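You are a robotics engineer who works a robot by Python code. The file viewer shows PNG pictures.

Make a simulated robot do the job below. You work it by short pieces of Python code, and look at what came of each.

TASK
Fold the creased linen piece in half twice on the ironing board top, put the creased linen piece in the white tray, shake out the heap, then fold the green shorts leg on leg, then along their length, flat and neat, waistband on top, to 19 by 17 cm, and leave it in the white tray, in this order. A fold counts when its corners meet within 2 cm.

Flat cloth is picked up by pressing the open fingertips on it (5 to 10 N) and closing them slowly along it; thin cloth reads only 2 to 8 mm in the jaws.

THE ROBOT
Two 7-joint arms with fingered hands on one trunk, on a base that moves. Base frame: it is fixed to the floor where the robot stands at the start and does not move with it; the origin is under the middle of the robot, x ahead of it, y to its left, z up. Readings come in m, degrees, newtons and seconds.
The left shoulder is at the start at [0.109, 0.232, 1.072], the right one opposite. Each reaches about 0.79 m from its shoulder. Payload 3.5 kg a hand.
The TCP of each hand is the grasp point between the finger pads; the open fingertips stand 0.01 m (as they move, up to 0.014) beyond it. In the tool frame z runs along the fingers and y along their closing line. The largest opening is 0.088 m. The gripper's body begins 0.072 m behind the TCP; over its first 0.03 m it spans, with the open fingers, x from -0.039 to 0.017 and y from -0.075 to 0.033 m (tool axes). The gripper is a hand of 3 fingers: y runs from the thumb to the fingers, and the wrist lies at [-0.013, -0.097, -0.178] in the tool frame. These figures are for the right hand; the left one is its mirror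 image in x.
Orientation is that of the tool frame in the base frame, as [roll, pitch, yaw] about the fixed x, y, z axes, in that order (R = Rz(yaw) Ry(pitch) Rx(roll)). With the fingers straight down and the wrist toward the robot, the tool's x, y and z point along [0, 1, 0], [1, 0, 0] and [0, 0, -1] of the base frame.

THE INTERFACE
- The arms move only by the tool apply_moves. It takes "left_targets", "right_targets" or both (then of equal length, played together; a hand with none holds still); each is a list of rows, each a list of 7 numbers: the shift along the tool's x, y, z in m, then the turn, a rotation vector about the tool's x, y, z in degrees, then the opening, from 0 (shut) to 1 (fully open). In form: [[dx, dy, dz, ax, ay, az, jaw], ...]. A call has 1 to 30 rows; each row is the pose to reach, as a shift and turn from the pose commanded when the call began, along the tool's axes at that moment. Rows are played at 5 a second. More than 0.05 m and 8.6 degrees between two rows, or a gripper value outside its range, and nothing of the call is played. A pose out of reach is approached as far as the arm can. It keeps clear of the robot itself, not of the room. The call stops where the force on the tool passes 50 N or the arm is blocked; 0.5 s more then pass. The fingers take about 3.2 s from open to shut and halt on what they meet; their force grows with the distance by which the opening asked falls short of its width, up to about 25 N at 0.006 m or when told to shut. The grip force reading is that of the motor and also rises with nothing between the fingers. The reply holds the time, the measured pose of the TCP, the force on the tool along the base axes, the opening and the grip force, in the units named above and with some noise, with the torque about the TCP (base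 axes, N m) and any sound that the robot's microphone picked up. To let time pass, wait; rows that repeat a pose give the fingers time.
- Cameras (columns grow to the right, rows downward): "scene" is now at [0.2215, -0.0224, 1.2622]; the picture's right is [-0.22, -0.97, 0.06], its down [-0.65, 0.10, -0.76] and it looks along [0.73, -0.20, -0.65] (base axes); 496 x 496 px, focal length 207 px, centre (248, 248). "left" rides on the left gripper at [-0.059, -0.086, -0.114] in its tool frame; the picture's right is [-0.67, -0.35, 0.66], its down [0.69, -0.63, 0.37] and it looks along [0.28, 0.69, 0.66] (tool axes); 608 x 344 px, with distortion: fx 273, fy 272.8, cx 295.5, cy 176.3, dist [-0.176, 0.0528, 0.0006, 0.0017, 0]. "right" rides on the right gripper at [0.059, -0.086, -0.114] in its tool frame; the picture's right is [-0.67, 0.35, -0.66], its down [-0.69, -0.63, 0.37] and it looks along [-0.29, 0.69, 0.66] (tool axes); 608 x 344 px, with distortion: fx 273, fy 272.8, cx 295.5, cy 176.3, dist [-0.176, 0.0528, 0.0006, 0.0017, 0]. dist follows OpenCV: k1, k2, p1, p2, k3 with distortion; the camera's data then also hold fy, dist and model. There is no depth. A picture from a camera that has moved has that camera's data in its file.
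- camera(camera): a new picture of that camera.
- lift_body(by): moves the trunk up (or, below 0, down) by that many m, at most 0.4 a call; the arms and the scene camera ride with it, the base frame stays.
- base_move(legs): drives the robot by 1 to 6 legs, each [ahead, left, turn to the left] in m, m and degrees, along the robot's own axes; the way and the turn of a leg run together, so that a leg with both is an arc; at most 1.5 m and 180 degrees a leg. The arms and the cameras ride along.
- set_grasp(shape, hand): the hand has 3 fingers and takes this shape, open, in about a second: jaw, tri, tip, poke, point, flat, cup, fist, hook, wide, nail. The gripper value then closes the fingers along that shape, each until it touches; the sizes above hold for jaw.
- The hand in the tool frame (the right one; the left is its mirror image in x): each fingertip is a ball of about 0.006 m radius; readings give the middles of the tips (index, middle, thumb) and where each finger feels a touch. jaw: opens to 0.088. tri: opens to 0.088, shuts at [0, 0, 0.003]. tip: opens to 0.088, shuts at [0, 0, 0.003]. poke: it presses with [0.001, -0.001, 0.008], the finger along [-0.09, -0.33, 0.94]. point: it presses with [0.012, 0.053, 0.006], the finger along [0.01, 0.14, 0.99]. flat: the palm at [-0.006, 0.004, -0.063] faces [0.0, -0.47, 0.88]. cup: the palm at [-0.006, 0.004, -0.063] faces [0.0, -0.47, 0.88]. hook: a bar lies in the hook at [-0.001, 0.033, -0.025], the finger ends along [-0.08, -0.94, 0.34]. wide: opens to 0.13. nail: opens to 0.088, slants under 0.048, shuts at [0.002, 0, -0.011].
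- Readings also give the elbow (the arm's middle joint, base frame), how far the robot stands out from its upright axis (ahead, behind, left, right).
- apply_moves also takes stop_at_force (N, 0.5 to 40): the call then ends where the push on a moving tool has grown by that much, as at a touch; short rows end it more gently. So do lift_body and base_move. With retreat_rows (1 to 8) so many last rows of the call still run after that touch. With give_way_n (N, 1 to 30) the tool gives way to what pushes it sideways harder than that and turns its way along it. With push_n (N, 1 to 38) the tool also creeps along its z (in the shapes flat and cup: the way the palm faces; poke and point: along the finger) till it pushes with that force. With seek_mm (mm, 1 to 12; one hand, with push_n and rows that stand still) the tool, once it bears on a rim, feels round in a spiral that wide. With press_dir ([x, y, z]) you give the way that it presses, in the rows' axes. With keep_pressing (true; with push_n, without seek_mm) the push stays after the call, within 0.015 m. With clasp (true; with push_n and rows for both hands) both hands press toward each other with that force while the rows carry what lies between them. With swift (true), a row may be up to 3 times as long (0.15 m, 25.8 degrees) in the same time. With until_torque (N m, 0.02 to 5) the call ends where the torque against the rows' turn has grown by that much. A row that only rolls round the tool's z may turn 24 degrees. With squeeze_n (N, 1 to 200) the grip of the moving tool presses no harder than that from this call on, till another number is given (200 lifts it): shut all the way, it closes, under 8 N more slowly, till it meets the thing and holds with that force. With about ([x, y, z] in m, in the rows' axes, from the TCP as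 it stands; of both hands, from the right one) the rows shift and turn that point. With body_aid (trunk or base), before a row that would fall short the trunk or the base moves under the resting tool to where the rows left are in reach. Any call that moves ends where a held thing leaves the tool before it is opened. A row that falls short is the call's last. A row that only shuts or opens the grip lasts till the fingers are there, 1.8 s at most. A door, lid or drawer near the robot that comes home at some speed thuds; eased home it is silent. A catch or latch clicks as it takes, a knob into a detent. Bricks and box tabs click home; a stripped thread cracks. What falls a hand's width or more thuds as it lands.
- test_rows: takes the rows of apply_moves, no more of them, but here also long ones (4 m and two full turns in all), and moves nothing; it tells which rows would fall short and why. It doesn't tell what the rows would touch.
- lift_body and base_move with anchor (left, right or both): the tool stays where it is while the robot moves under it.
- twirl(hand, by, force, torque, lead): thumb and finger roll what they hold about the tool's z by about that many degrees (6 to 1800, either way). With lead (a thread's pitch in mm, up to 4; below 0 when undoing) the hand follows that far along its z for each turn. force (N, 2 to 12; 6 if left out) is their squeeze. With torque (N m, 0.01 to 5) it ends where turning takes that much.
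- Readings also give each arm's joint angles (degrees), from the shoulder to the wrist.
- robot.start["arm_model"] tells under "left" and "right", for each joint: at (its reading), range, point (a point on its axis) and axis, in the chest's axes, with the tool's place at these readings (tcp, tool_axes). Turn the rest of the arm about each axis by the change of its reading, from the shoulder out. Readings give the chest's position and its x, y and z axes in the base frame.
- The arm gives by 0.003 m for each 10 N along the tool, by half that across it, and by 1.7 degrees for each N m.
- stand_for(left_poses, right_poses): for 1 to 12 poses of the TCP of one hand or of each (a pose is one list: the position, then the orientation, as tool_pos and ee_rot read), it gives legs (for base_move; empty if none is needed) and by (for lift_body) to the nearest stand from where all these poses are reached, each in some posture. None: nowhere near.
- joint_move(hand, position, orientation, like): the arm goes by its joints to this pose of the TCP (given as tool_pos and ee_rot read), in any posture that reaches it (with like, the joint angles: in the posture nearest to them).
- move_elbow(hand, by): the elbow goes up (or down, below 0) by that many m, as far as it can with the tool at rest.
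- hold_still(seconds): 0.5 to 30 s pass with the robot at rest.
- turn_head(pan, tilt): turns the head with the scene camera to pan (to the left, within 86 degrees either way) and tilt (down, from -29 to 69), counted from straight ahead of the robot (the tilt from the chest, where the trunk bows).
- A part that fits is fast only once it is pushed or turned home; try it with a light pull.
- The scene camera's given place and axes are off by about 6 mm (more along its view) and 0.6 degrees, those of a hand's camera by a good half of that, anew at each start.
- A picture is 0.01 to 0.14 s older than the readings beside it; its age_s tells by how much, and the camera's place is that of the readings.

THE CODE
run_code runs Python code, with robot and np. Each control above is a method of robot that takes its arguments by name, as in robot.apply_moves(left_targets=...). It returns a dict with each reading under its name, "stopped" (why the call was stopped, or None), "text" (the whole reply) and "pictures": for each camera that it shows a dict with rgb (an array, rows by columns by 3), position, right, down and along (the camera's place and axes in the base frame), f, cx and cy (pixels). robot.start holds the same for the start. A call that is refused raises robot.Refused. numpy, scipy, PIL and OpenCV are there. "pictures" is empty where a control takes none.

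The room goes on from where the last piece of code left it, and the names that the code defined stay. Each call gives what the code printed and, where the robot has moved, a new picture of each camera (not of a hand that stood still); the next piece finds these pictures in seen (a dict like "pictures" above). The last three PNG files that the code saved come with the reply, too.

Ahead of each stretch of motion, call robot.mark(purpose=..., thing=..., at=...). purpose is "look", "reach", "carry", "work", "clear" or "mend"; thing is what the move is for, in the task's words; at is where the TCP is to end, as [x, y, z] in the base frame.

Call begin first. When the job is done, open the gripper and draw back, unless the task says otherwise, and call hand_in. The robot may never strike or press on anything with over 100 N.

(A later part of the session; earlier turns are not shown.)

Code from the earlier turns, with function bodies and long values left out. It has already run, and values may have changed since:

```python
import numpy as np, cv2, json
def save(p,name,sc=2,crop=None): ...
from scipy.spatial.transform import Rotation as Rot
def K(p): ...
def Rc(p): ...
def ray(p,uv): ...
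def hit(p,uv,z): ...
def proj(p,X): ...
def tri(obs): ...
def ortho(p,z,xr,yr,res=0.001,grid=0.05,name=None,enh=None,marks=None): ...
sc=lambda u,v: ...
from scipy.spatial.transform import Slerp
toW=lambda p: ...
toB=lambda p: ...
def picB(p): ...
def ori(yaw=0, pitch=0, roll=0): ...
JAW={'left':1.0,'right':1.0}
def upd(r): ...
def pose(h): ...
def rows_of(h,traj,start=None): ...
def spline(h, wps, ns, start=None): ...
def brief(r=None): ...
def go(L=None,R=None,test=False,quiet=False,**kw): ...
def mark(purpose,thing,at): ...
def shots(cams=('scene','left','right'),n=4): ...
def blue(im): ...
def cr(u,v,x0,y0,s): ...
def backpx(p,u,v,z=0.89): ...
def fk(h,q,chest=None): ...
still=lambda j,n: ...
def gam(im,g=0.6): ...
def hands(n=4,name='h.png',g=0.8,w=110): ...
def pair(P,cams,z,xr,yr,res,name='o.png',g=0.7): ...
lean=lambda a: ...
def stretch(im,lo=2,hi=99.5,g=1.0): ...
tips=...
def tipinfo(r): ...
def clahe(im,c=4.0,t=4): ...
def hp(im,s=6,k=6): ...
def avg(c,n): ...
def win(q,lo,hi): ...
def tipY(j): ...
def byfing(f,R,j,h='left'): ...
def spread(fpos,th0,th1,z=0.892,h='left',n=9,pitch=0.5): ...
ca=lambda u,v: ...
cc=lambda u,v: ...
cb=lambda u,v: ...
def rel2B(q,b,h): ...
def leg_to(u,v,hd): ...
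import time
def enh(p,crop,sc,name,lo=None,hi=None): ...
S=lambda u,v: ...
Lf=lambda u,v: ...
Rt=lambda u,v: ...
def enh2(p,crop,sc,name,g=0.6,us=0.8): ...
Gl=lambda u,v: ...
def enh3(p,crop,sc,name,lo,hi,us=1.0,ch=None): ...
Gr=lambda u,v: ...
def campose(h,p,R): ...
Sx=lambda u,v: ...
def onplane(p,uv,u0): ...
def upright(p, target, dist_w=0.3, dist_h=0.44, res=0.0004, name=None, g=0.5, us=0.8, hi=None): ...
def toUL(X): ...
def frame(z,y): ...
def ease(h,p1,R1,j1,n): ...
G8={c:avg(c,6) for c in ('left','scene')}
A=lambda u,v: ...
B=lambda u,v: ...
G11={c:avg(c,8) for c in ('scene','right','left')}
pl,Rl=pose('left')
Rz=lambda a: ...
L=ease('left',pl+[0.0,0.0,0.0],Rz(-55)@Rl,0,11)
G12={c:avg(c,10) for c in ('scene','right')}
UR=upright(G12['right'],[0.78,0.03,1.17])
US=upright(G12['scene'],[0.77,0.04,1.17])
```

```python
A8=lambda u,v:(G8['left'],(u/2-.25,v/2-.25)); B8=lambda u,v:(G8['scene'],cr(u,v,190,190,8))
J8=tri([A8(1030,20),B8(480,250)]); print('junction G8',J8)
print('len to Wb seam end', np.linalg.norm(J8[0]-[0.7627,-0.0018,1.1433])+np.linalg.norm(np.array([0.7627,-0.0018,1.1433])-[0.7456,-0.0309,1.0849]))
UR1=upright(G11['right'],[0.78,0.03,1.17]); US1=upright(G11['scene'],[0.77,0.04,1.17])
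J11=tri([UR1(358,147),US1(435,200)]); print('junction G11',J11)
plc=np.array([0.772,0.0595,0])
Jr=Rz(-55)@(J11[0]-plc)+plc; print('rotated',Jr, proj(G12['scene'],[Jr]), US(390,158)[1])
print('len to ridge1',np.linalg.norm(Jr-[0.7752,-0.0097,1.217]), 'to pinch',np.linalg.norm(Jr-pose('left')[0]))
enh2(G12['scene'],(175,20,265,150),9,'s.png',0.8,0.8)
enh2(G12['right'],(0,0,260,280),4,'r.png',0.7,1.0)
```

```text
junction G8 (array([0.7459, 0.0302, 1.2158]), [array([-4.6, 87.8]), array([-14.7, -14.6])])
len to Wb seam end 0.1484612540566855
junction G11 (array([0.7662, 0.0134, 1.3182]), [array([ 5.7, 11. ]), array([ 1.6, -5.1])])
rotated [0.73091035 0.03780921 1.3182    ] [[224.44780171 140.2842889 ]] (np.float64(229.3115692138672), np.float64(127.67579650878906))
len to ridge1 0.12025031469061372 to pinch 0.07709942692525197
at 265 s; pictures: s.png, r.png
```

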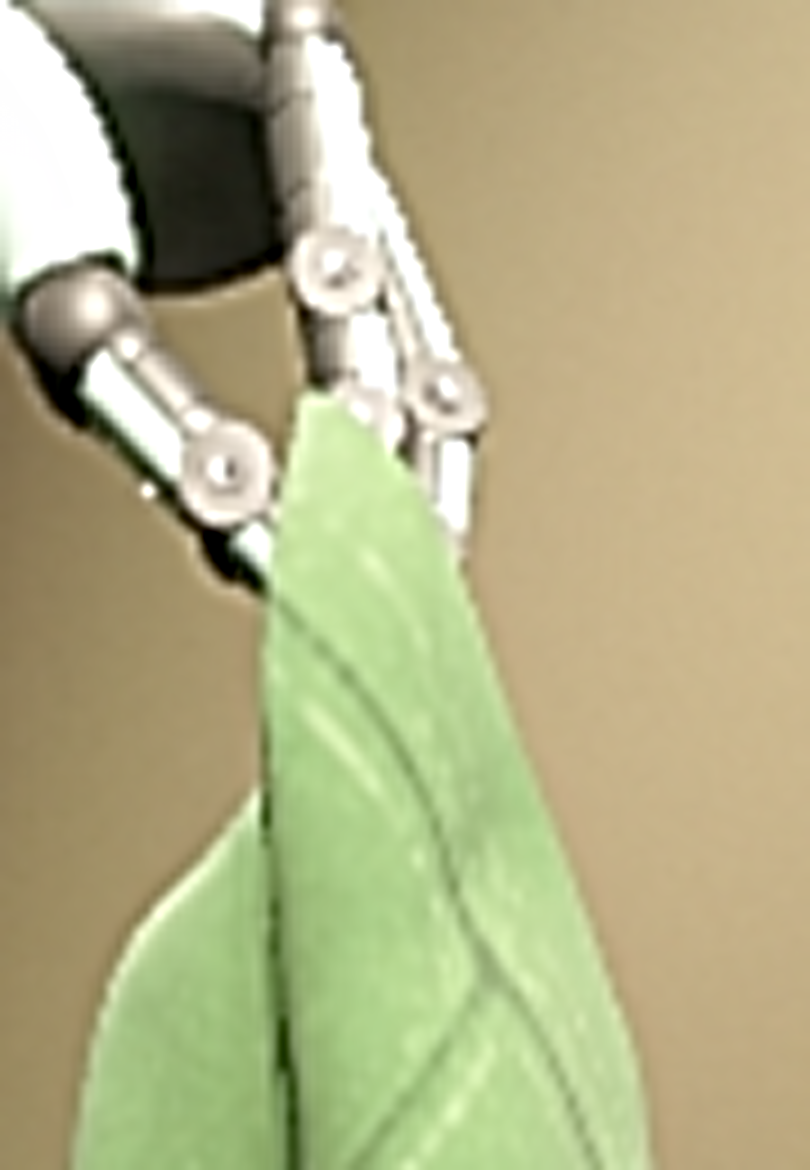

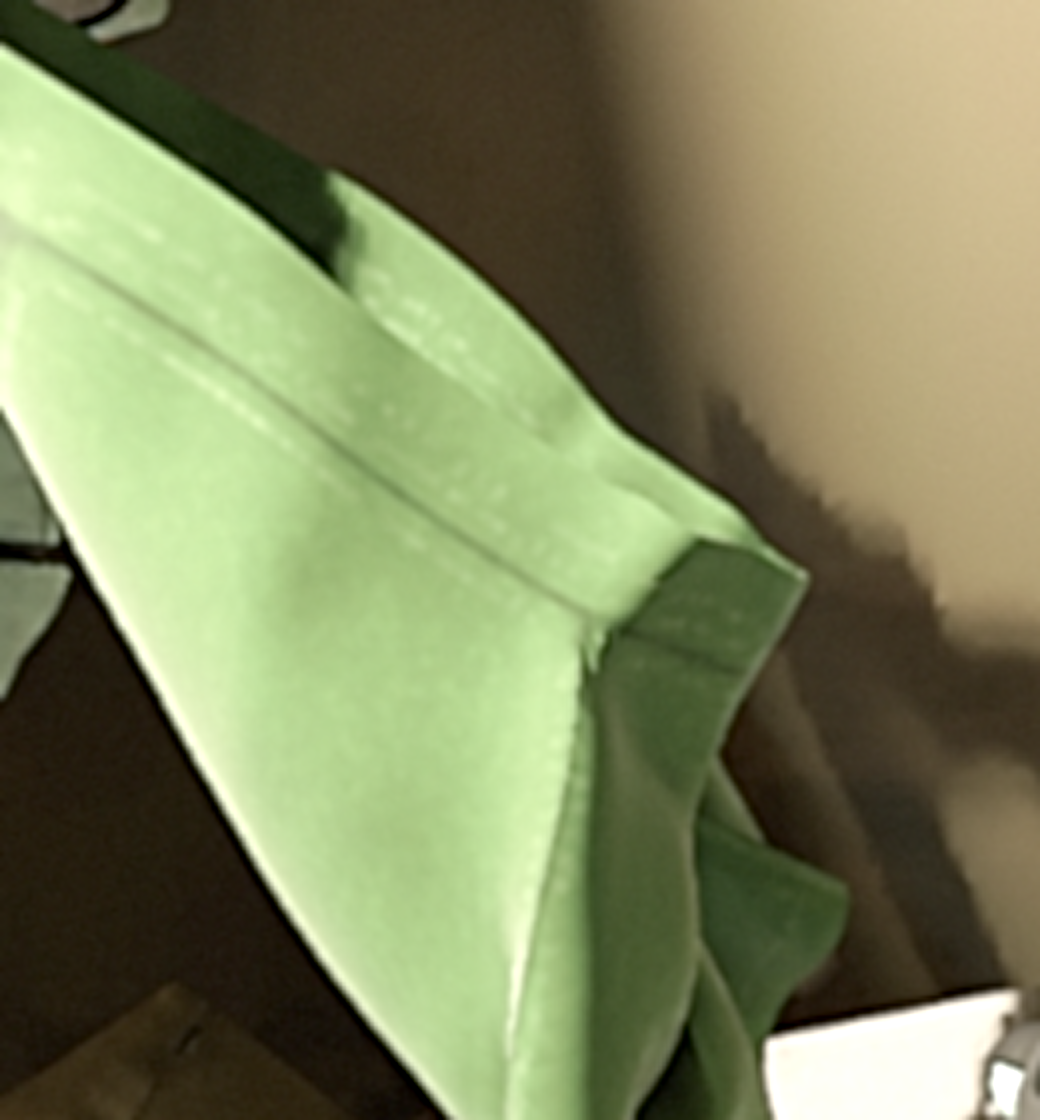

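```python
enh2(G8['left'],(330,0,608,270),4,'l.png',0.35,1.5)
enh2(G11['right'],(0,0,200,170),5,'r.png',1.0,1.5)
o11=dict(G11['right']); 
for k in ('right','down','along'): o11[k]=Rz(-55)@np.array(o11[k])
o11['position']=Rz(-55)@(np.array(o11['position'])-plc)+plc
J=tri([(G12['scene'],cr(490,975,175,20,9)),(G12['right'],(1.5,57.5))]); print(J)
print(tri([(G12['scene'],cr(490,975,175,20,9)),(o11,(32.5,44))]))
print(tri([(G12['right'],(1.5,57.5)),(o11,(32.5,44))]))
```

```text
(array([0.7511, 0.0327, 1.3297]), [array([ 0. , -0.1]), array([0.1, 0.2])])
(array([0.7358, 0.0348, 1.33  ]), [array([-2.5,  1.7]), array([ 2.5, -4.9])])
(array([0.7534, 0.0447, 1.3337]), [array([-0.4, -0.3]), array([0.2, 0.3])])
at 265 s; pictures: l.png, r.png
```

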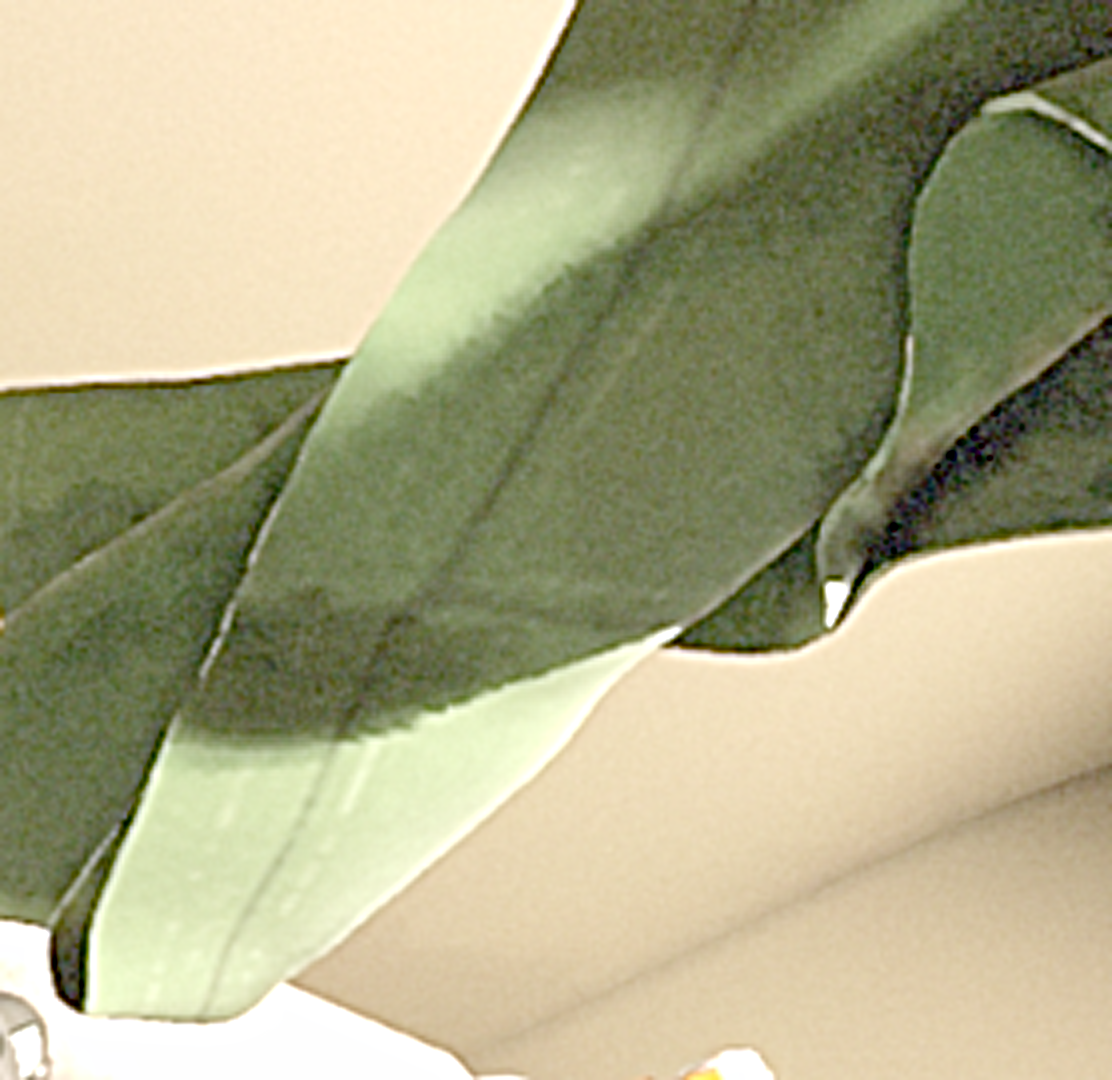

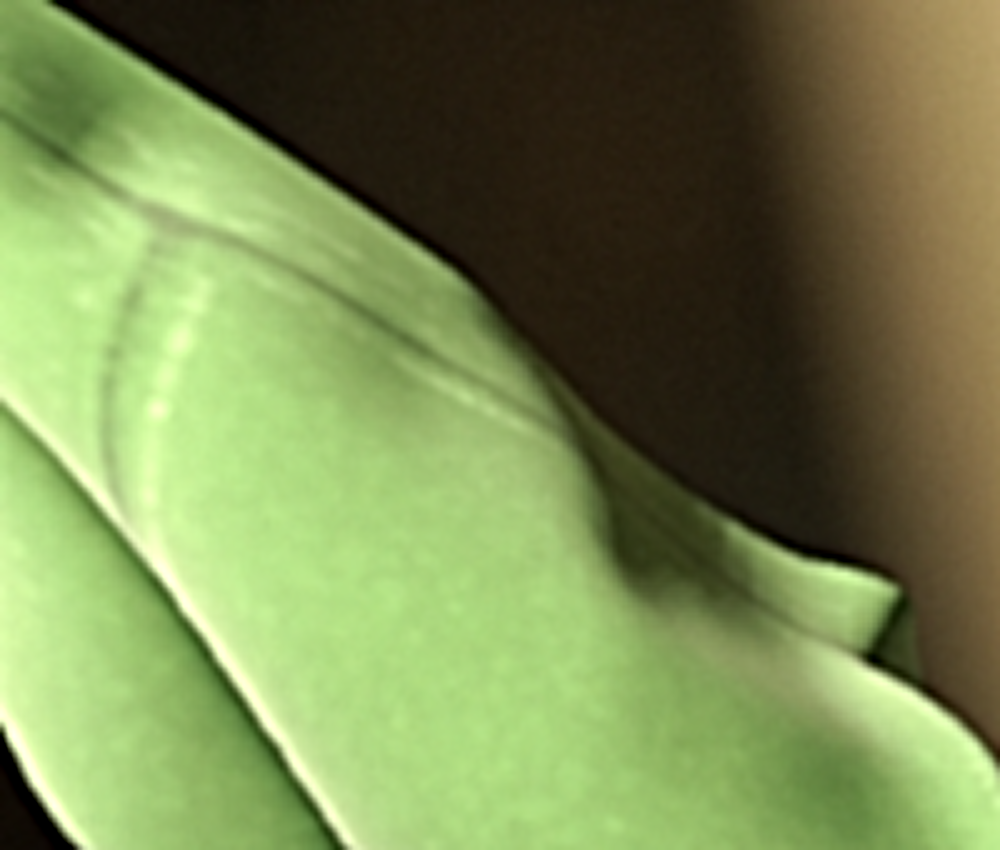

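```python
J8=tri([(G8['left'],cr(405,605,330,0,4)),B8(480,250)]); print(J8)
m=np.array([0.7627,-0.0018,1.1433]); e=np.array([0.7456,-0.0309,1.0849])
print(np.linalg.norm(J8[0]-m)+np.linalg.norm(m-e), np.linalg.norm(J8[0]-e))
# ridge geometry now
R12=lambda u,v:(G12['right'],cr(u,v,110,60,8))
for nm,a,b in (('r1 top',(520,598),(450,470)),('r1 band',(320,770),(350,585))):
    print(nm,tri([R12(*a),(G12['scene'],cr(*b,235,160,16))]))
print('r1 top rot',tri([R12(520,598),(o11,cr(505,372,130,80,10))]))
print('r2 top rot',tri([R12(737,672),(o11,cr(545,555,130,80,10))]))
```

```text
(array([0.7749, 0.0042, 1.1667]), [array([ 1.1, -3. ]), array([0.2, 1. ])])
0.09451494676800842 0.0937109385290747
r1 top (array([ 0.8011, -0.0208,  1.2197]), [array([-0.1, -0.6]), array([-0. ,  0.3])])
r1 band (array([ 0.7774, -0.0085,  1.2164]), [array([-0. , -0.1]), array([-0. ,  0.1])])
r1 top rot (array([ 0.8049, -0.0123,  1.2195]), [array([-1. , -1.5]), array([0.9, 1.1])])
r2 top rot (array([ 0.8274, -0.0013,  1.1962]), [array([-1.3, -2. ]), array([1.3, 1.4])])
at 265 s; pictures: none, as the robot has not moved
```

```python
r1=np.array([0.803,-0.016,1.2196]); es=np.array([-0.89,0.44,-0.11]); b=np.array([0.43,0.9,0.13])
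g=r1+0.016*es+0.015*b
Rw=frame([-0.10,0.99,0.06],[-0.12,-0.07,0.98])
pre=g-0.06*Rw[:,2]
print(g,pre,'wrist',pre+Rw@np.array([-0.013,-0.097,-0.178]),np.degrees(Rot.from_matrix(pose('right')[1].T@Rw).magnitude()))
sl=Slerp([0,1],Rot.from_matrix([pose('right')[1],Rw]))
R=spline('right',[([0.785,-0.09,1.20],sl(0.5).as_matrix(),0.58),(pre,Rw,0.64)],[6,6])
r=go(R=R,test=True)
print(r.keys())
```

```text
[0.79521 0.00454 1.21979] [ 0.80122899 -0.055048    1.21617861] wrist [ 0.8436688  -0.22362294  1.11109125] 98.41281154038506
every row is in reach
right fingertips at the last pose, as now bent (base frame): [[0.783, 0.132, 1.243], [0.797, 0.137, 1.245], [0.793, 0.139, 1.187]]
dict_keys(['stopped', 'text', 'every row is in reach', 'right fingertips at the last pose, as now bent (base frame)', 'pictures'])
at 265 s; pictures: scene
```

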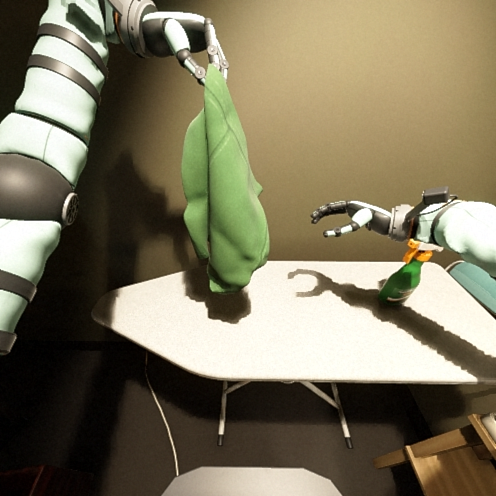

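```python
sh=np.array([-0.04,0.12,0.01])
pl,Rl=pose('left')
L=ease('left',pl+sh,Rl,0,12)+[(pl+sh,Rl,0)]*2
R=spline('right',[([0.75,-0.03,1.205],sl(0.5).as_matrix(),0.58),(pre+sh,Rw,0.64)],[7,7])
r=go(L=L,R=R,test=True)
for a,c in zip(L,R): print(np.round(a[0],3),np.round(c[0],3),np.round(c[0]+c[1]@np.array([-0.013,-0.097,-0.178]),3))
```

```text
left hand would fall short: row 6, 7, 8, 9, 10, 11, 12, 13, 14 (row 6: joint 5 at its end (1 is at the shoulder); short by 0.009 m and 0.0 degrees; another posture of the arm reaches the last pose; with body_aid the robot looks for a place from which the rows are in reach)
left fingertips at the last pose, as now bent (base frame): [[0.666, 0.342, 1.391], [0.674, 0.348, 1.381], [0.665, 0.35, 1.384]]
right fingertips at the last pose, as now bent (base frame): [[0.715, 0.239, 1.253], [0.729, 0.244, 1.255], [0.725, 0.247, 1.197]]
[0.772 0.061 1.38 ] [ 0.765 -0.115  1.168] [ 0.697 -0.305  1.195]
[0.77  0.067 1.38 ] [ 0.761 -0.101  1.175] [ 0.692 -0.292  1.187]
[0.767 0.077 1.381] [ 0.757 -0.086  1.182] [ 0.69  -0.278  1.18 ]
[0.763 0.089 1.382] [ 0.754 -0.072  1.189] [ 0.691 -0.264  1.172]
[0.758 0.104 1.383] [ 0.752 -0.058  1.195] [ 0.694 -0.25   1.164]
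[0.753 0.119 1.384] [ 0.75  -0.044  1.2  ] [ 0.699 -0.235  1.156]
[0.747 0.135 1.386] [ 0.75  -0.03   1.205] [ 0.706 -0.22   1.148]
[0.743 0.149 1.387] [ 0.75  -0.016  1.209] [ 0.716 -0.204  1.141]
[0.739 0.162 1.388] [ 0.751 -0.002  1.213] [ 0.727 -0.188  1.135]
[0.735 0.171 1.389] [0.752 0.011 1.216] [ 0.74  -0.172  1.13 ]
[0.733 0.177 1.389] [0.753 0.025 1.22 ] [ 0.754 -0.155  1.126]
[0.733 0.179 1.389] [0.755 0.038 1.222] [ 0.77  -0.138  1.123]
[0.733 0.179 1.389] [0.758 0.052 1.225] [ 0.786 -0.121  1.121]
[0.733 0.179 1.389] [0.761 0.065 1.226] [ 0.804 -0.104  1.121]
at 265 s; pictures: scene
```

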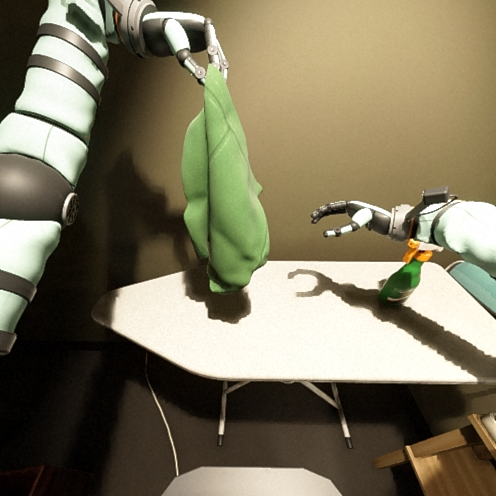

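```python
for sh,dy in (([-0.08,0.07,0.0],0),([-0.10,0.05,0.02],0),([-0.06,0.10,0.0],10),([-0.05,0.12,0.0],15),([-0.08,0.08,0.03],8)):
    sh=np.array(sh)
    L=ease('left',pl+sh,Rz(dy)@Rl,0,12)
    r=robot.test_rows(left_targets=rows_of('left',L)); print(sh,dy,r['text'].split('\n')[0][:200])
```

```text
[-0.08  0.07  0.  ] 0 left hand would fall short: row 8, 9, 10, 11, 12 (row 8: joint 5 at its end (1 is at the shoulder); short by 0.008 m and 1.0 degrees; another posture of the arm reaches the last pose; with body_aid th
[-0.1   0.05  0.02] 0 left hand would fall short: row 10, 11, 12 (row 10: joint 5 at its end (1 is at the shoulder); short by 0.011 m and 1.0 degrees; another posture of the arm reaches the last pose; with body_aid the rob
[-0.06  0.1   0.  ] 10 every row is in reach
[-0.05  0.12  0.  ] 15 every row is in reach
[-0.08  0.08  0.03] 8 every row is in reach
at 265 s; pictures: scene
```

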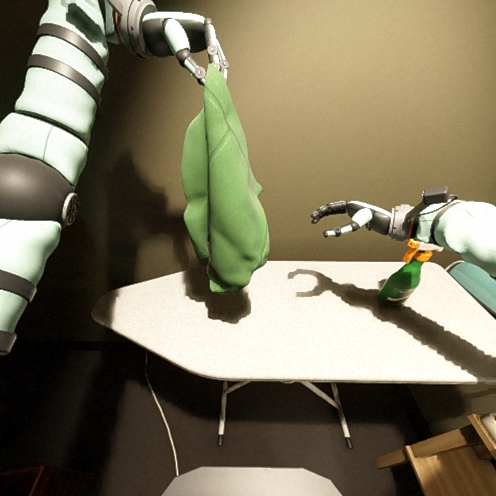

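```python
sh=np.array([-0.06,0.10,0.0]); Q=Rz(10)
mv=lambda X:Q@(np.array(X)-pl)+pl+sh
g2=mv(g); Rw2=Rz(5)@Rw; pre2=g2-0.06*Rw2[:,2]
sl=Slerp([0,1],Rot.from_matrix([pose('right')[1],Rw2]))
L=ease('left',pl+sh,Q@Rl,0,12)+[(pl+sh,Q@Rl,0)]*2
R=spline('right',[([0.74,-0.04,1.205],sl(0.5).as_matrix(),0.58),(pre2,Rw2,0.64)],[7,7])
r=go(L=L,R=R,test=True)
if 'every row' in r['text']:
    mark('reach','green shorts (side seam at the waist)',g2)
    r=go(L=L,R=R)
    time.sleep(2.0)
    G13={c:avg(c,5) for c in ('scene','right')}
    save(gam(G13['right']['rgb'],0.6),'r.png',2)
    enh2(G13['scene'],(130,110,270,300),6,'s.png',0.8,0.6)
    print(g2,proj(G13['right'],[mv(r1),g2]),proj(G13['scene'],[mv(r1),g2]))
```

```text
every row is in reach
left fingertips at the last pose, as now bent (base frame): [[0.652, 0.317, 1.381], [0.659, 0.324, 1.371], [0.649, 0.326, 1.374]]
right fingertips at the last pose, as now bent (base frame): [[0.713, 0.223, 1.243], [0.727, 0.229, 1.245], [0.723, 0.231, 1.188]]
t 269.0 stopped None
left [0.7116 0.1612 1.3794] ypr [-55.4  14.7 -45.2] F [-0.3  0.6 -1.5] gap 0.0 gf 15.5 elb [0.602 0.375 1.225] q [90.7, 47.7, -5.5, 70.8, 164.3, -126.6, 66.3]
right [0.7552 0.0508 1.2156] ypr [-141.7   82.  -117.4] F [-0.1 -3.2  0. ] gap 0.055 gf 0.2 elb [ 0.565 -0.186  0.978] q [54.4, -0.8, 1.5, 79.0, 152.5, -81.3, -49.4]
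[0.74435222 0.10928567 1.21979   ] [[257.66877777 247.90484903]
 [234.10453017 246.83349459]] [[201.26154536 200.84338347]
 [188.96493129 203.64997128]]
at 271 s; pictures: scene, right, left, r.png, s.png
```

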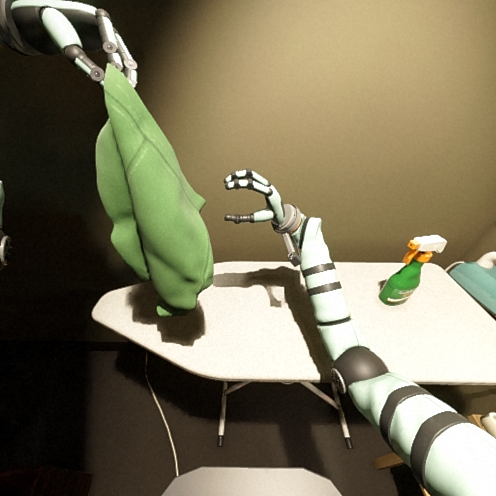

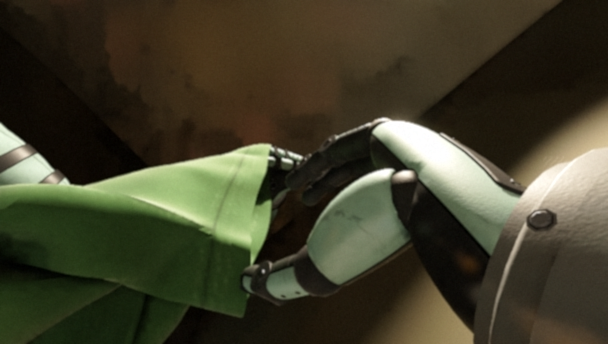

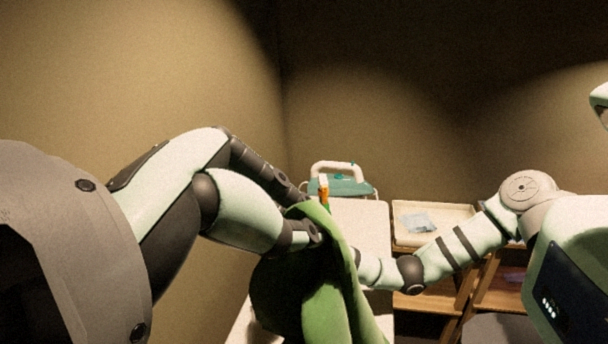

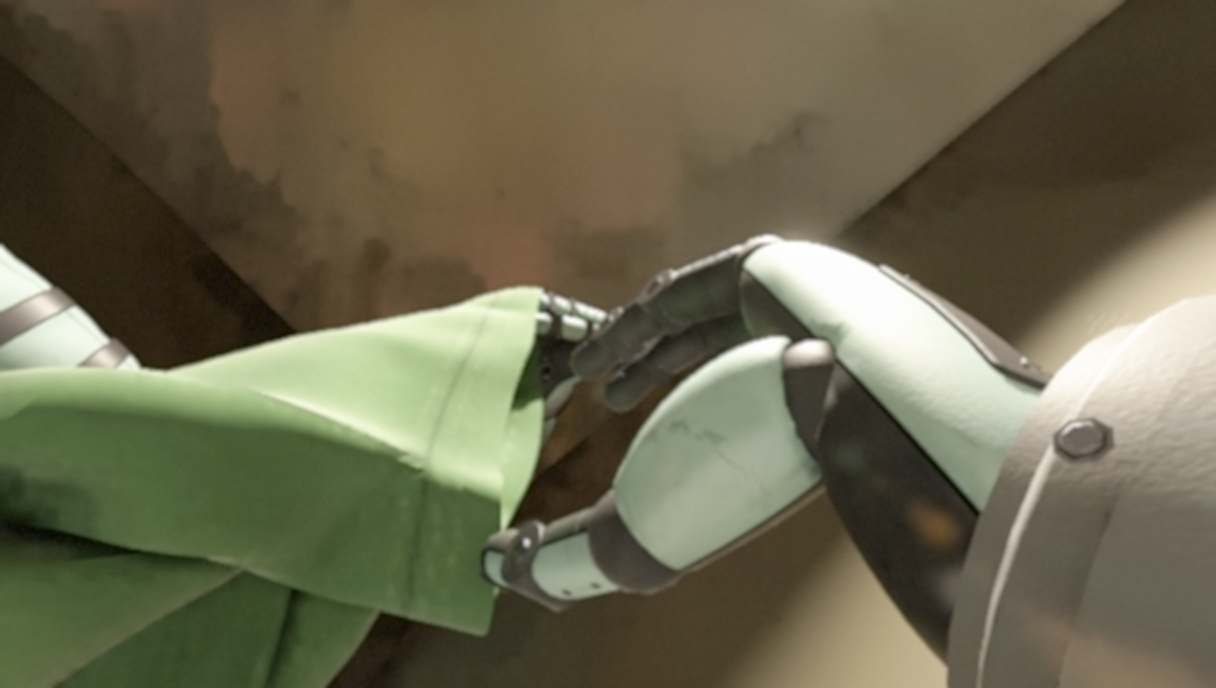

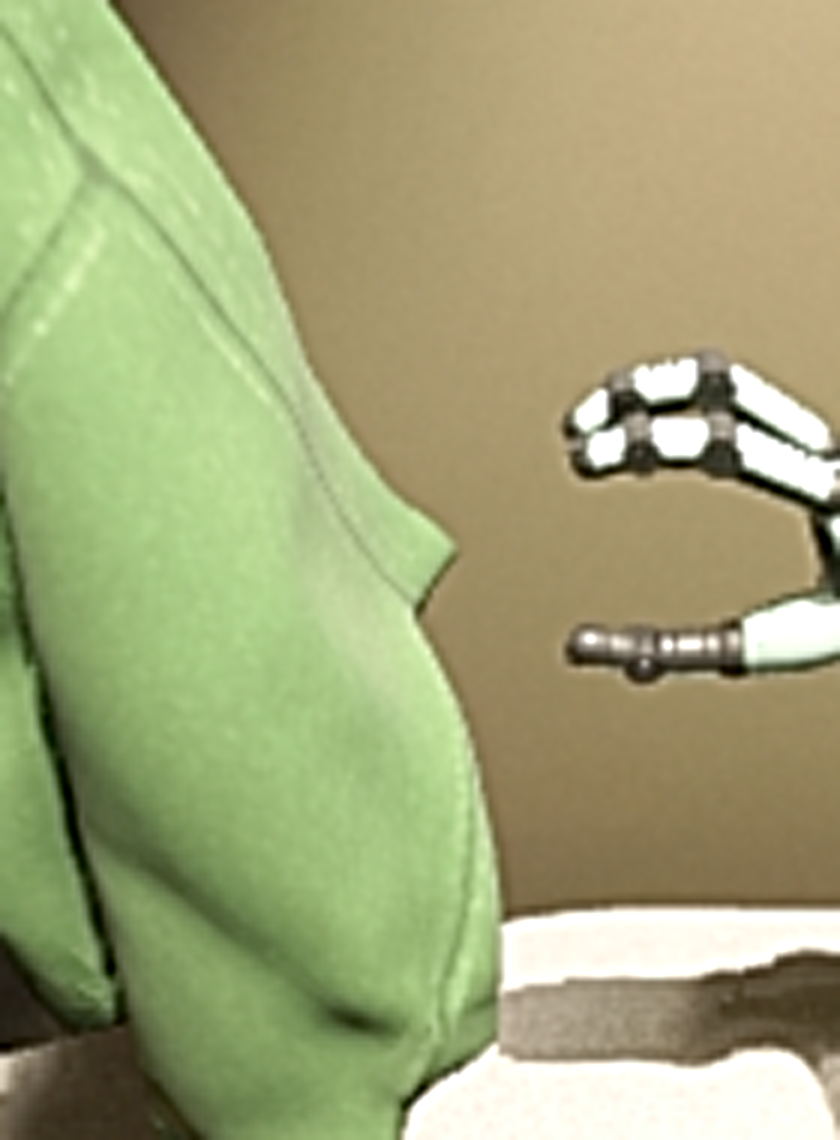

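```python
G13={c:avg(c,5) for c in ('scene','right')}
A=lambda u,v:(G13['right'],(u/2-.25,v/2-.25)); B=lambda u,v:(G13['scene'],cr(u,v,130,110,6))
o12=dict(G12['right']); 
for k in ('right','down','along'): o12[k]=Q@np.array(o12[k])
o12['position']=mv(o12['position'])
C=lambda u,v:(o12,cr(u,v,110,60,8))
p,R_=pose('right')
for nm,obs in (('r1 top',[A(500,497),B(457,548)]),('r1 band',[A(425,472),B(415,608)]),('r1 top old',[A(500,497),C(520,598)]),('r1 band old',[A(425,472),C(320,770)]),('r2 top',[A(488,635),C(737,672)]),('r2 band',[A(410,615),C(600,865)])):
    X,e=tri(obs); print(nm,X,e,'tool',(R_.T@(X-p)).round(4))
tp=tips('right'); print(np.round(tp,4)); print(proj(G13['scene'],tp), [cr(u,v,130,110,6) for u,v in ((585,460),(578,425),(588,645))])
enh2(G13['right'],(150,130,330,330),5,'r.png',0.7,0.8)
```

```text
r1 top [0.753  0.0848 1.2165] [array([ 6.5, -2.6]), array([-1.3,  2.2])] tool [-0.0042 -0.0018  0.0338]
r1 band [0.7297 0.0929 1.2098] [array([ 6.3, -2. ]), array([-1. ,  2.3])] tool [ 0.0178 -0.0066  0.0458]
r1 top old [0.7541 0.0932 1.2178] [array([3.1, 1.5]), array([-2. ,  1.9])] tool [-0.007  -0.0014  0.0419]
r1 band old [0.7293 0.1066 1.214 ] [array([2.5, 1.2]), array([-1.5,  1.7])] tool [ 0.0152 -0.0036  0.0595]
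r2 top [0.782  0.125  1.1903] [array([0.5, 0.2]), array([-0.3,  0.2])] tool [-0.0367 -0.0344  0.0659]
r2 band [0.7554 0.1309 1.1806] [array([-0.6, -0.3]), array([ 0.3, -0.4])] tool [-0.0106 -0.0416  0.0762]
[[0.7455 0.0496 1.2473]
 [0.7605 0.0526 1.2504]
 [0.7576 0.0566 1.1822]]
[[222.79121302 188.0770917 ]
 [221.77524768 182.68907192]
 [222.35033544 218.87979505]] [(227.08333333333331, 186.25), (225.91666666666669, 180.41666666666669), (227.58333333333331, 217.08333333333331)]
at 271 s; pictures: r.png
```

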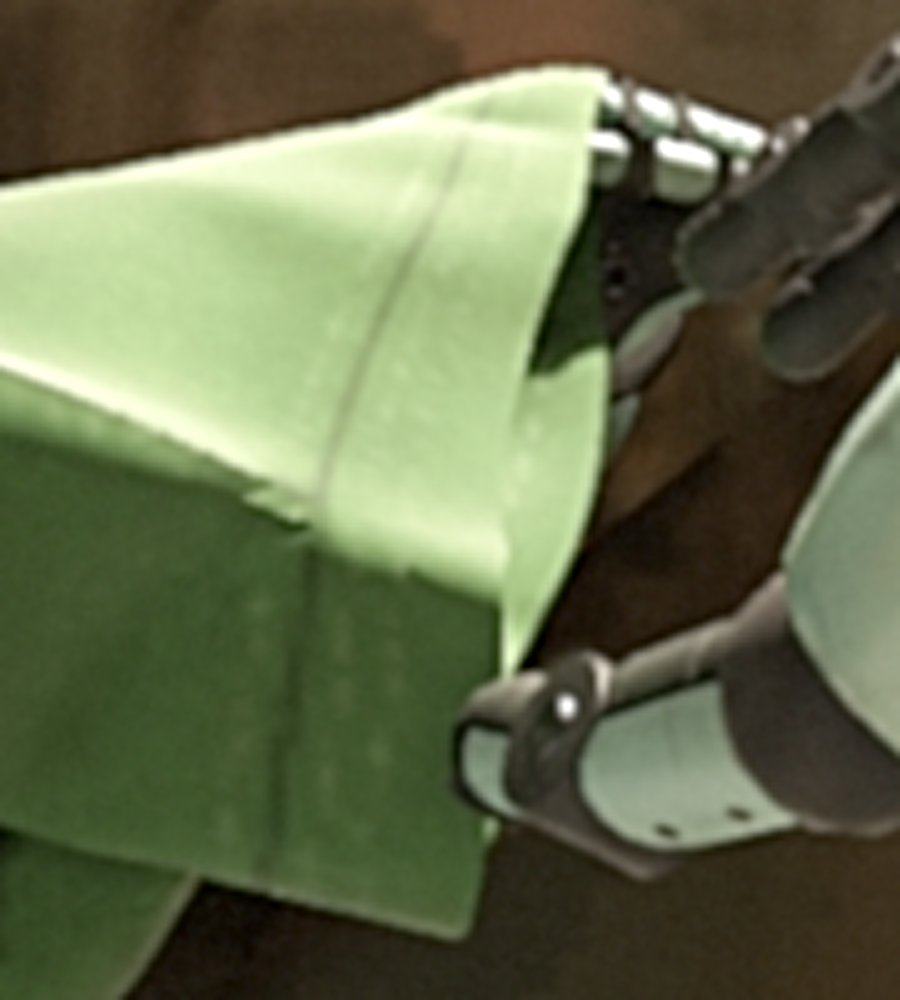

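```python
mark('reach','green shorts (side seam at the waist)',p+R_@np.array([0,-0.004,0.075]))
rows=[[0.0003,-0.001,0.02,0,0,0,0.64],[0.0007,-0.003,0.042,0,0,0,0.64],[0.001,-0.004,0.060,0,0,0,0.62],[0.0,-0.004,0.068,0,0,0,0.57]]
n=9
for i in range(1,n+1):
    s=min(1,i/6); rows.append([-0.005*s,-0.004,0.068+0.012*s,0,0,0,0.57*(1-i/n)])
rows.append(rows[-1])
r=upd(robot.apply_moves(right_targets=rows,squeeze_n=15)); JAW['right']=0; brief(r); tipinfo(r)
G14={c:avg(c,3) for c in ('scene','right')}
enh2(G14['right'],(150,130,350,330),5,'r.png',0.7,0.8)
enh2(G14['scene'],(130,140,250,260),8,'s.png',0.8,0.6)
```

```text
t 274.4 stopped None
left [0.7115 0.1614 1.3793] ypr [-55.4  14.7 -45.2] F [-0.9  0.8 -3.4] gap 0.0 gf 14.7 elb [0.602 0.375 1.225] q [90.4, 47.7, -5.4, 70.9, 164.2, -126.6, 66.2]
right [0.745  0.1308 1.2174] ypr [-141.7   82.  -117.4] F [-0.6 -3.7  1.2] gap 0.0073 gf 14.5 elb [ 0.576 -0.172  0.996] q [58.8, -1.3, -11.9, 73.3, 157.3, -69.6, -65.7]
{'left_mean force': [-1.2, 0.61, -3.4], 'left_fingertips': [[-0.004, 0.0019, 0.0028], [0.0099, 0.0001, 0.0032], [0.0018, -0.0069, 0.0036]], 'right_mean force': [0.37, -3.74, 1.13], 'right_fingertips': [[0.004, 0.0081, 0.0031], [-0.0095, 0.0095, 0.0031], [0.0008, -0.0052, -0.0003]]}
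at 275 s; pictures: scene, right, r.png, s.png
```

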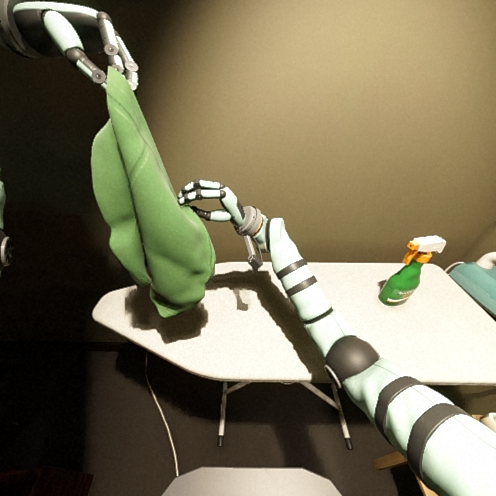

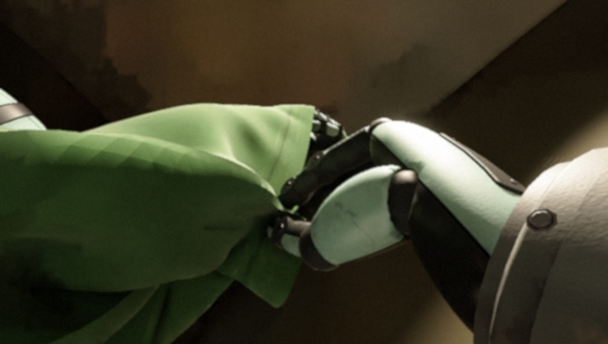

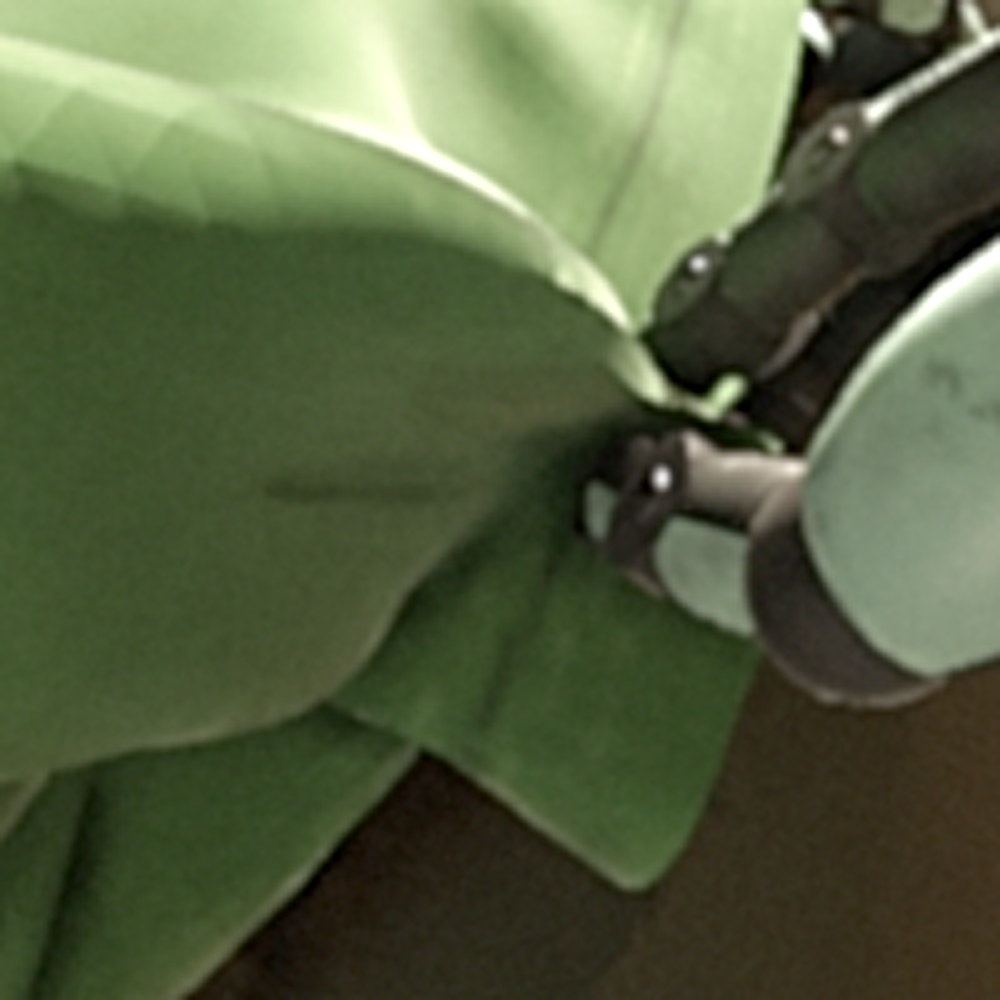

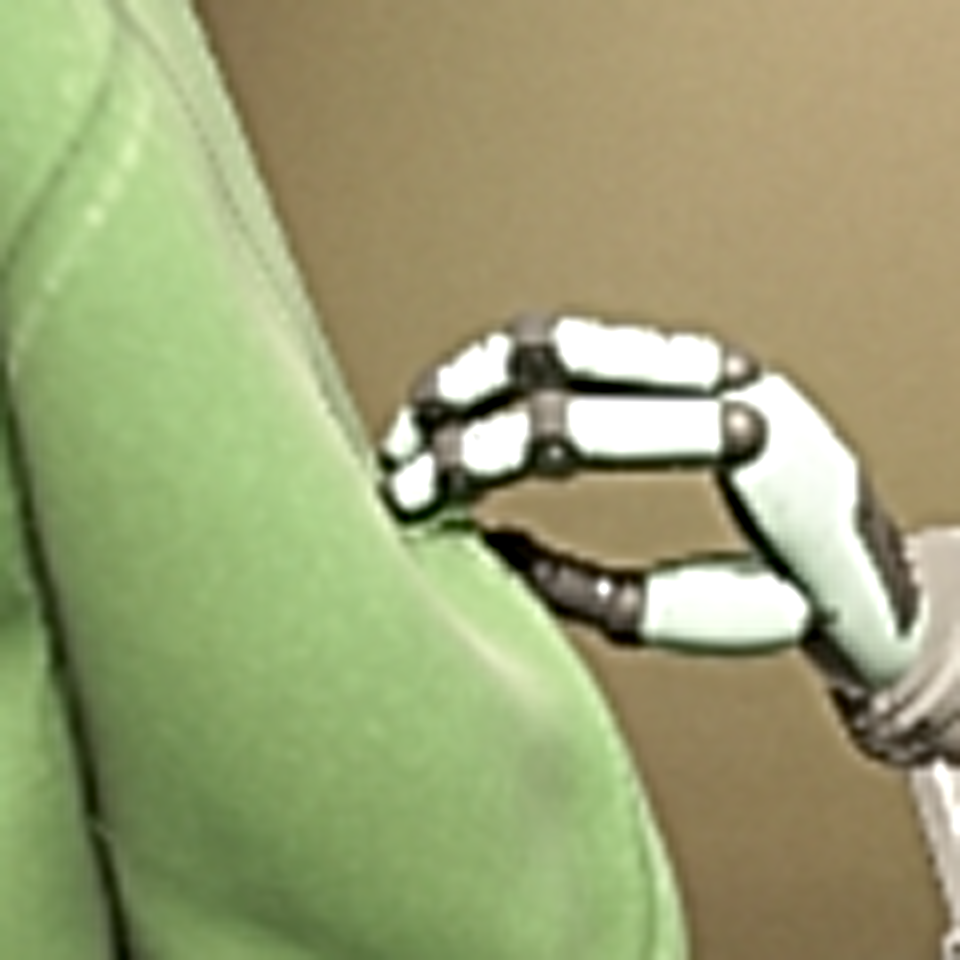

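```python
RL1=ori(-15,0,-65); RR1=ori(85,35,0)
pl,Rl=pose('left'); pr,Rr=pose('right')
sl=Slerp([0,1],Rot.from_matrix([Rl,RL1])); sr=Slerp([0,1],Rot.from_matrix([Rr,RR1]))
L=spline('left',[([0.72,0.19,1.35],sl(0.35).as_matrix(),0),([0.73,0.17,1.29],sl(0.7).as_matrix(),0),([0.74,0.09,1.235],RL1,0)],[4,4,4])
R=spline('right',[([0.745,0.05,1.26],sr(0.35).as_matrix(),0),([0.745,0.01,1.34],sr(0.7).as_matrix(),0),([0.745,0.01,1.385],RR1,0)],[4,4,4])
print(np.round([np.linalg.norm(a[0]-b[0]) for a,b in zip(L,R)],3))
r=go(L=L,R=R,test=True)
if 'every row' in r['text']:
    mark('work','green shorts (hang them by the side seam)',[0.745,0.01,1.385])
    r=go(L=L,R=R); tipinfo(r)
    G15={c:avg(c,2) for c in ('scene',)}
    enh2(G15['scene'],(110,50,330,330),4,'s.png',0.6,0.6)
```

```text
[0.167 0.168 0.169 0.168 0.165 0.163 0.166 0.168 0.168 0.167 0.167 0.17 ]
every row is in reach
left fingertips at the last pose, as now bent (base frame): [[0.701, 0.256, 1.238], [0.699, 0.262, 1.225], [0.692, 0.258, 1.232]]
right fingertips at the last pose, as now bent (base frame): [[0.714, 0.191, 1.388], [0.728, 0.194, 1.388], [0.719, 0.18, 1.382]]
t 278.8 stopped None
left [0.7409 0.0895 1.2358] ypr [-15.    0.1 -64.9] F [-1.5  1.3 -2.4] gap 0.0 gf 14.8 elb [0.569 0.398 1.07 ] q [58.9, 42.3, -3.1, 111.6, 113.5, -89.9, 95.3]
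right [0.744  0.0107 1.3853] ypr [85.  35.  -0.1] F [-0.1 -0.4 -0.5] gap 0.0063 gf 14.9 elb [ 0.612 -0.333  1.274] q [102.6, 47.0, -34.0, 77.8, 143.5, -78.5, 3.7]
{'left_fingertips': [[-0.004, 0.0019, 0.0028], [0.0099, 0.0001, 0.0032], [0.0018, -0.0069, 0.0036]], 'right_fingertips': [[0.0055, 0.0073, 0.0032], [-0.0094, 0.0073, 0.0022], [0.0008, -0.0046, 0.0014]]}
at 280 s; pictures: scene, right, left, s.png
```

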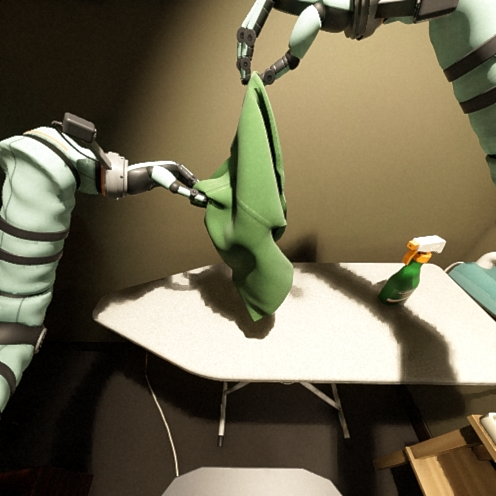

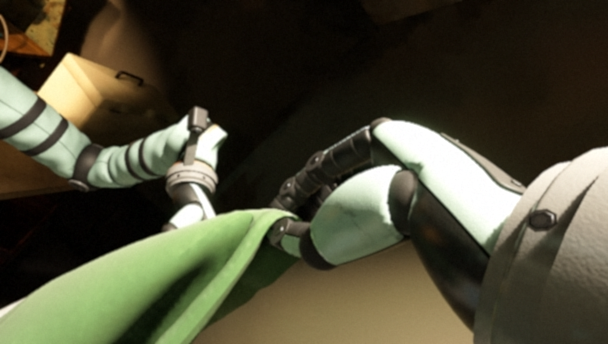

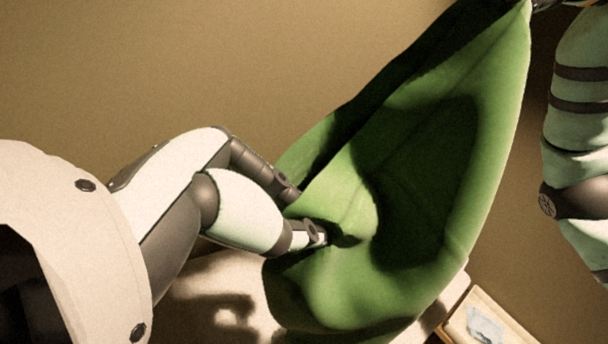

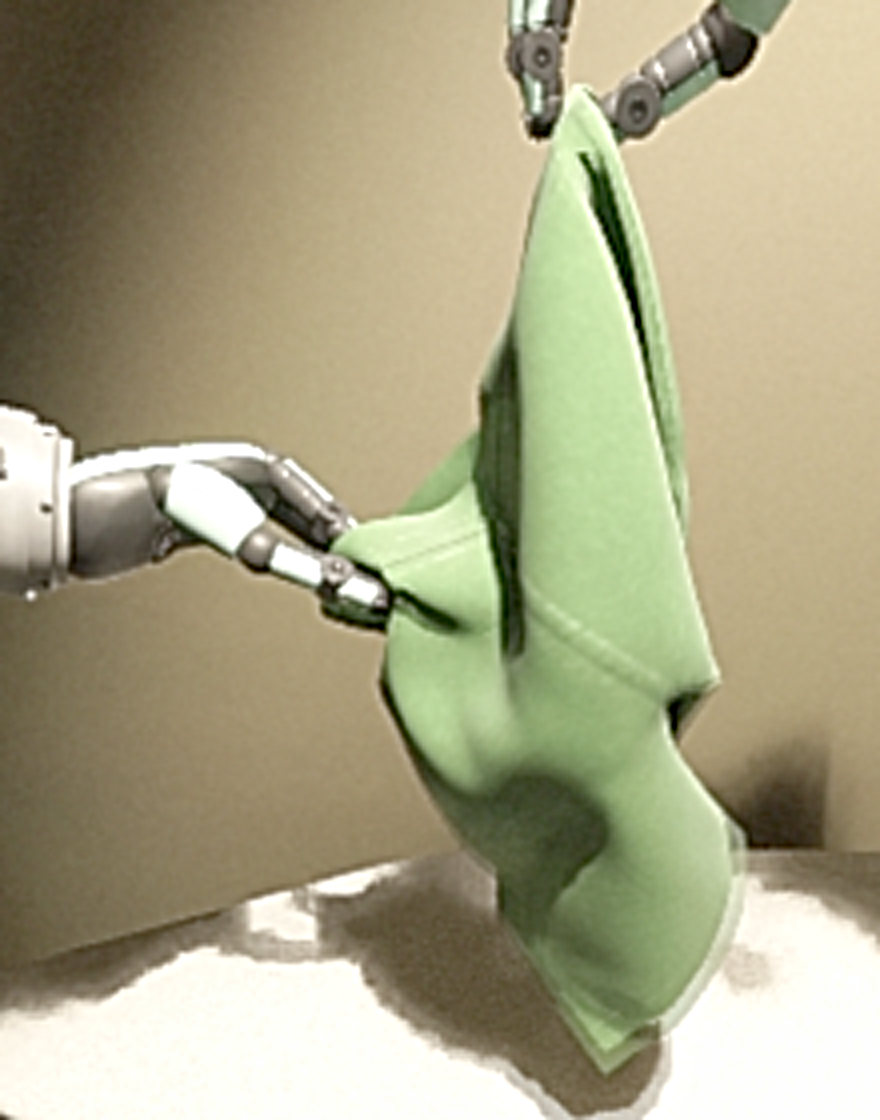

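```python
pl,Rl=pose('left')
mark('reach','green shorts (other side seam at the waist)',[0.75,0.13,1.18])
L=spline('left',[(pl+[0,-0.003,-0.008],Rl,0.16),(pl+[0.003,0.025,-0.02],ori(-20,0,-68),0.34),([0.76,0.15,1.19],ori(-25,0,-75),0.5)],[2,3,3])
r=go(L=L)
time.sleep(2.5)
G16={c:avg(c,3) for c in ('scene','left')}
enh2(G16['scene'],(130,50,350,330),4,'s.png',0.6,0.6)
save(gam(G16['left']['rgb'],0.55),'l.png',2)
```

```text
t 282.3 stopped None
left [0.7587 0.1491 1.1922] ypr [-25.2   0.6 -75.2] F [-4.5 -7.6  7.2] gap 0.046 gf 0.1 elb [0.544 0.397 1.024] q [49.4, 38.4, 4.7, 98.3, 131.9, -94.0, 74.6]
right [0.7451 0.0131 1.3815] ypr [84.9 34.6  0. ] F [ 1.8  5.4 -9.2] gap 0.0053 gf 15.0 elb [ 0.614 -0.331  1.273] q [102.6, 46.8, -34.3, 77.9, 143.3, -78.5, 3.7]
at 287 s; pictures: scene, right, left, s.png, l.png
```

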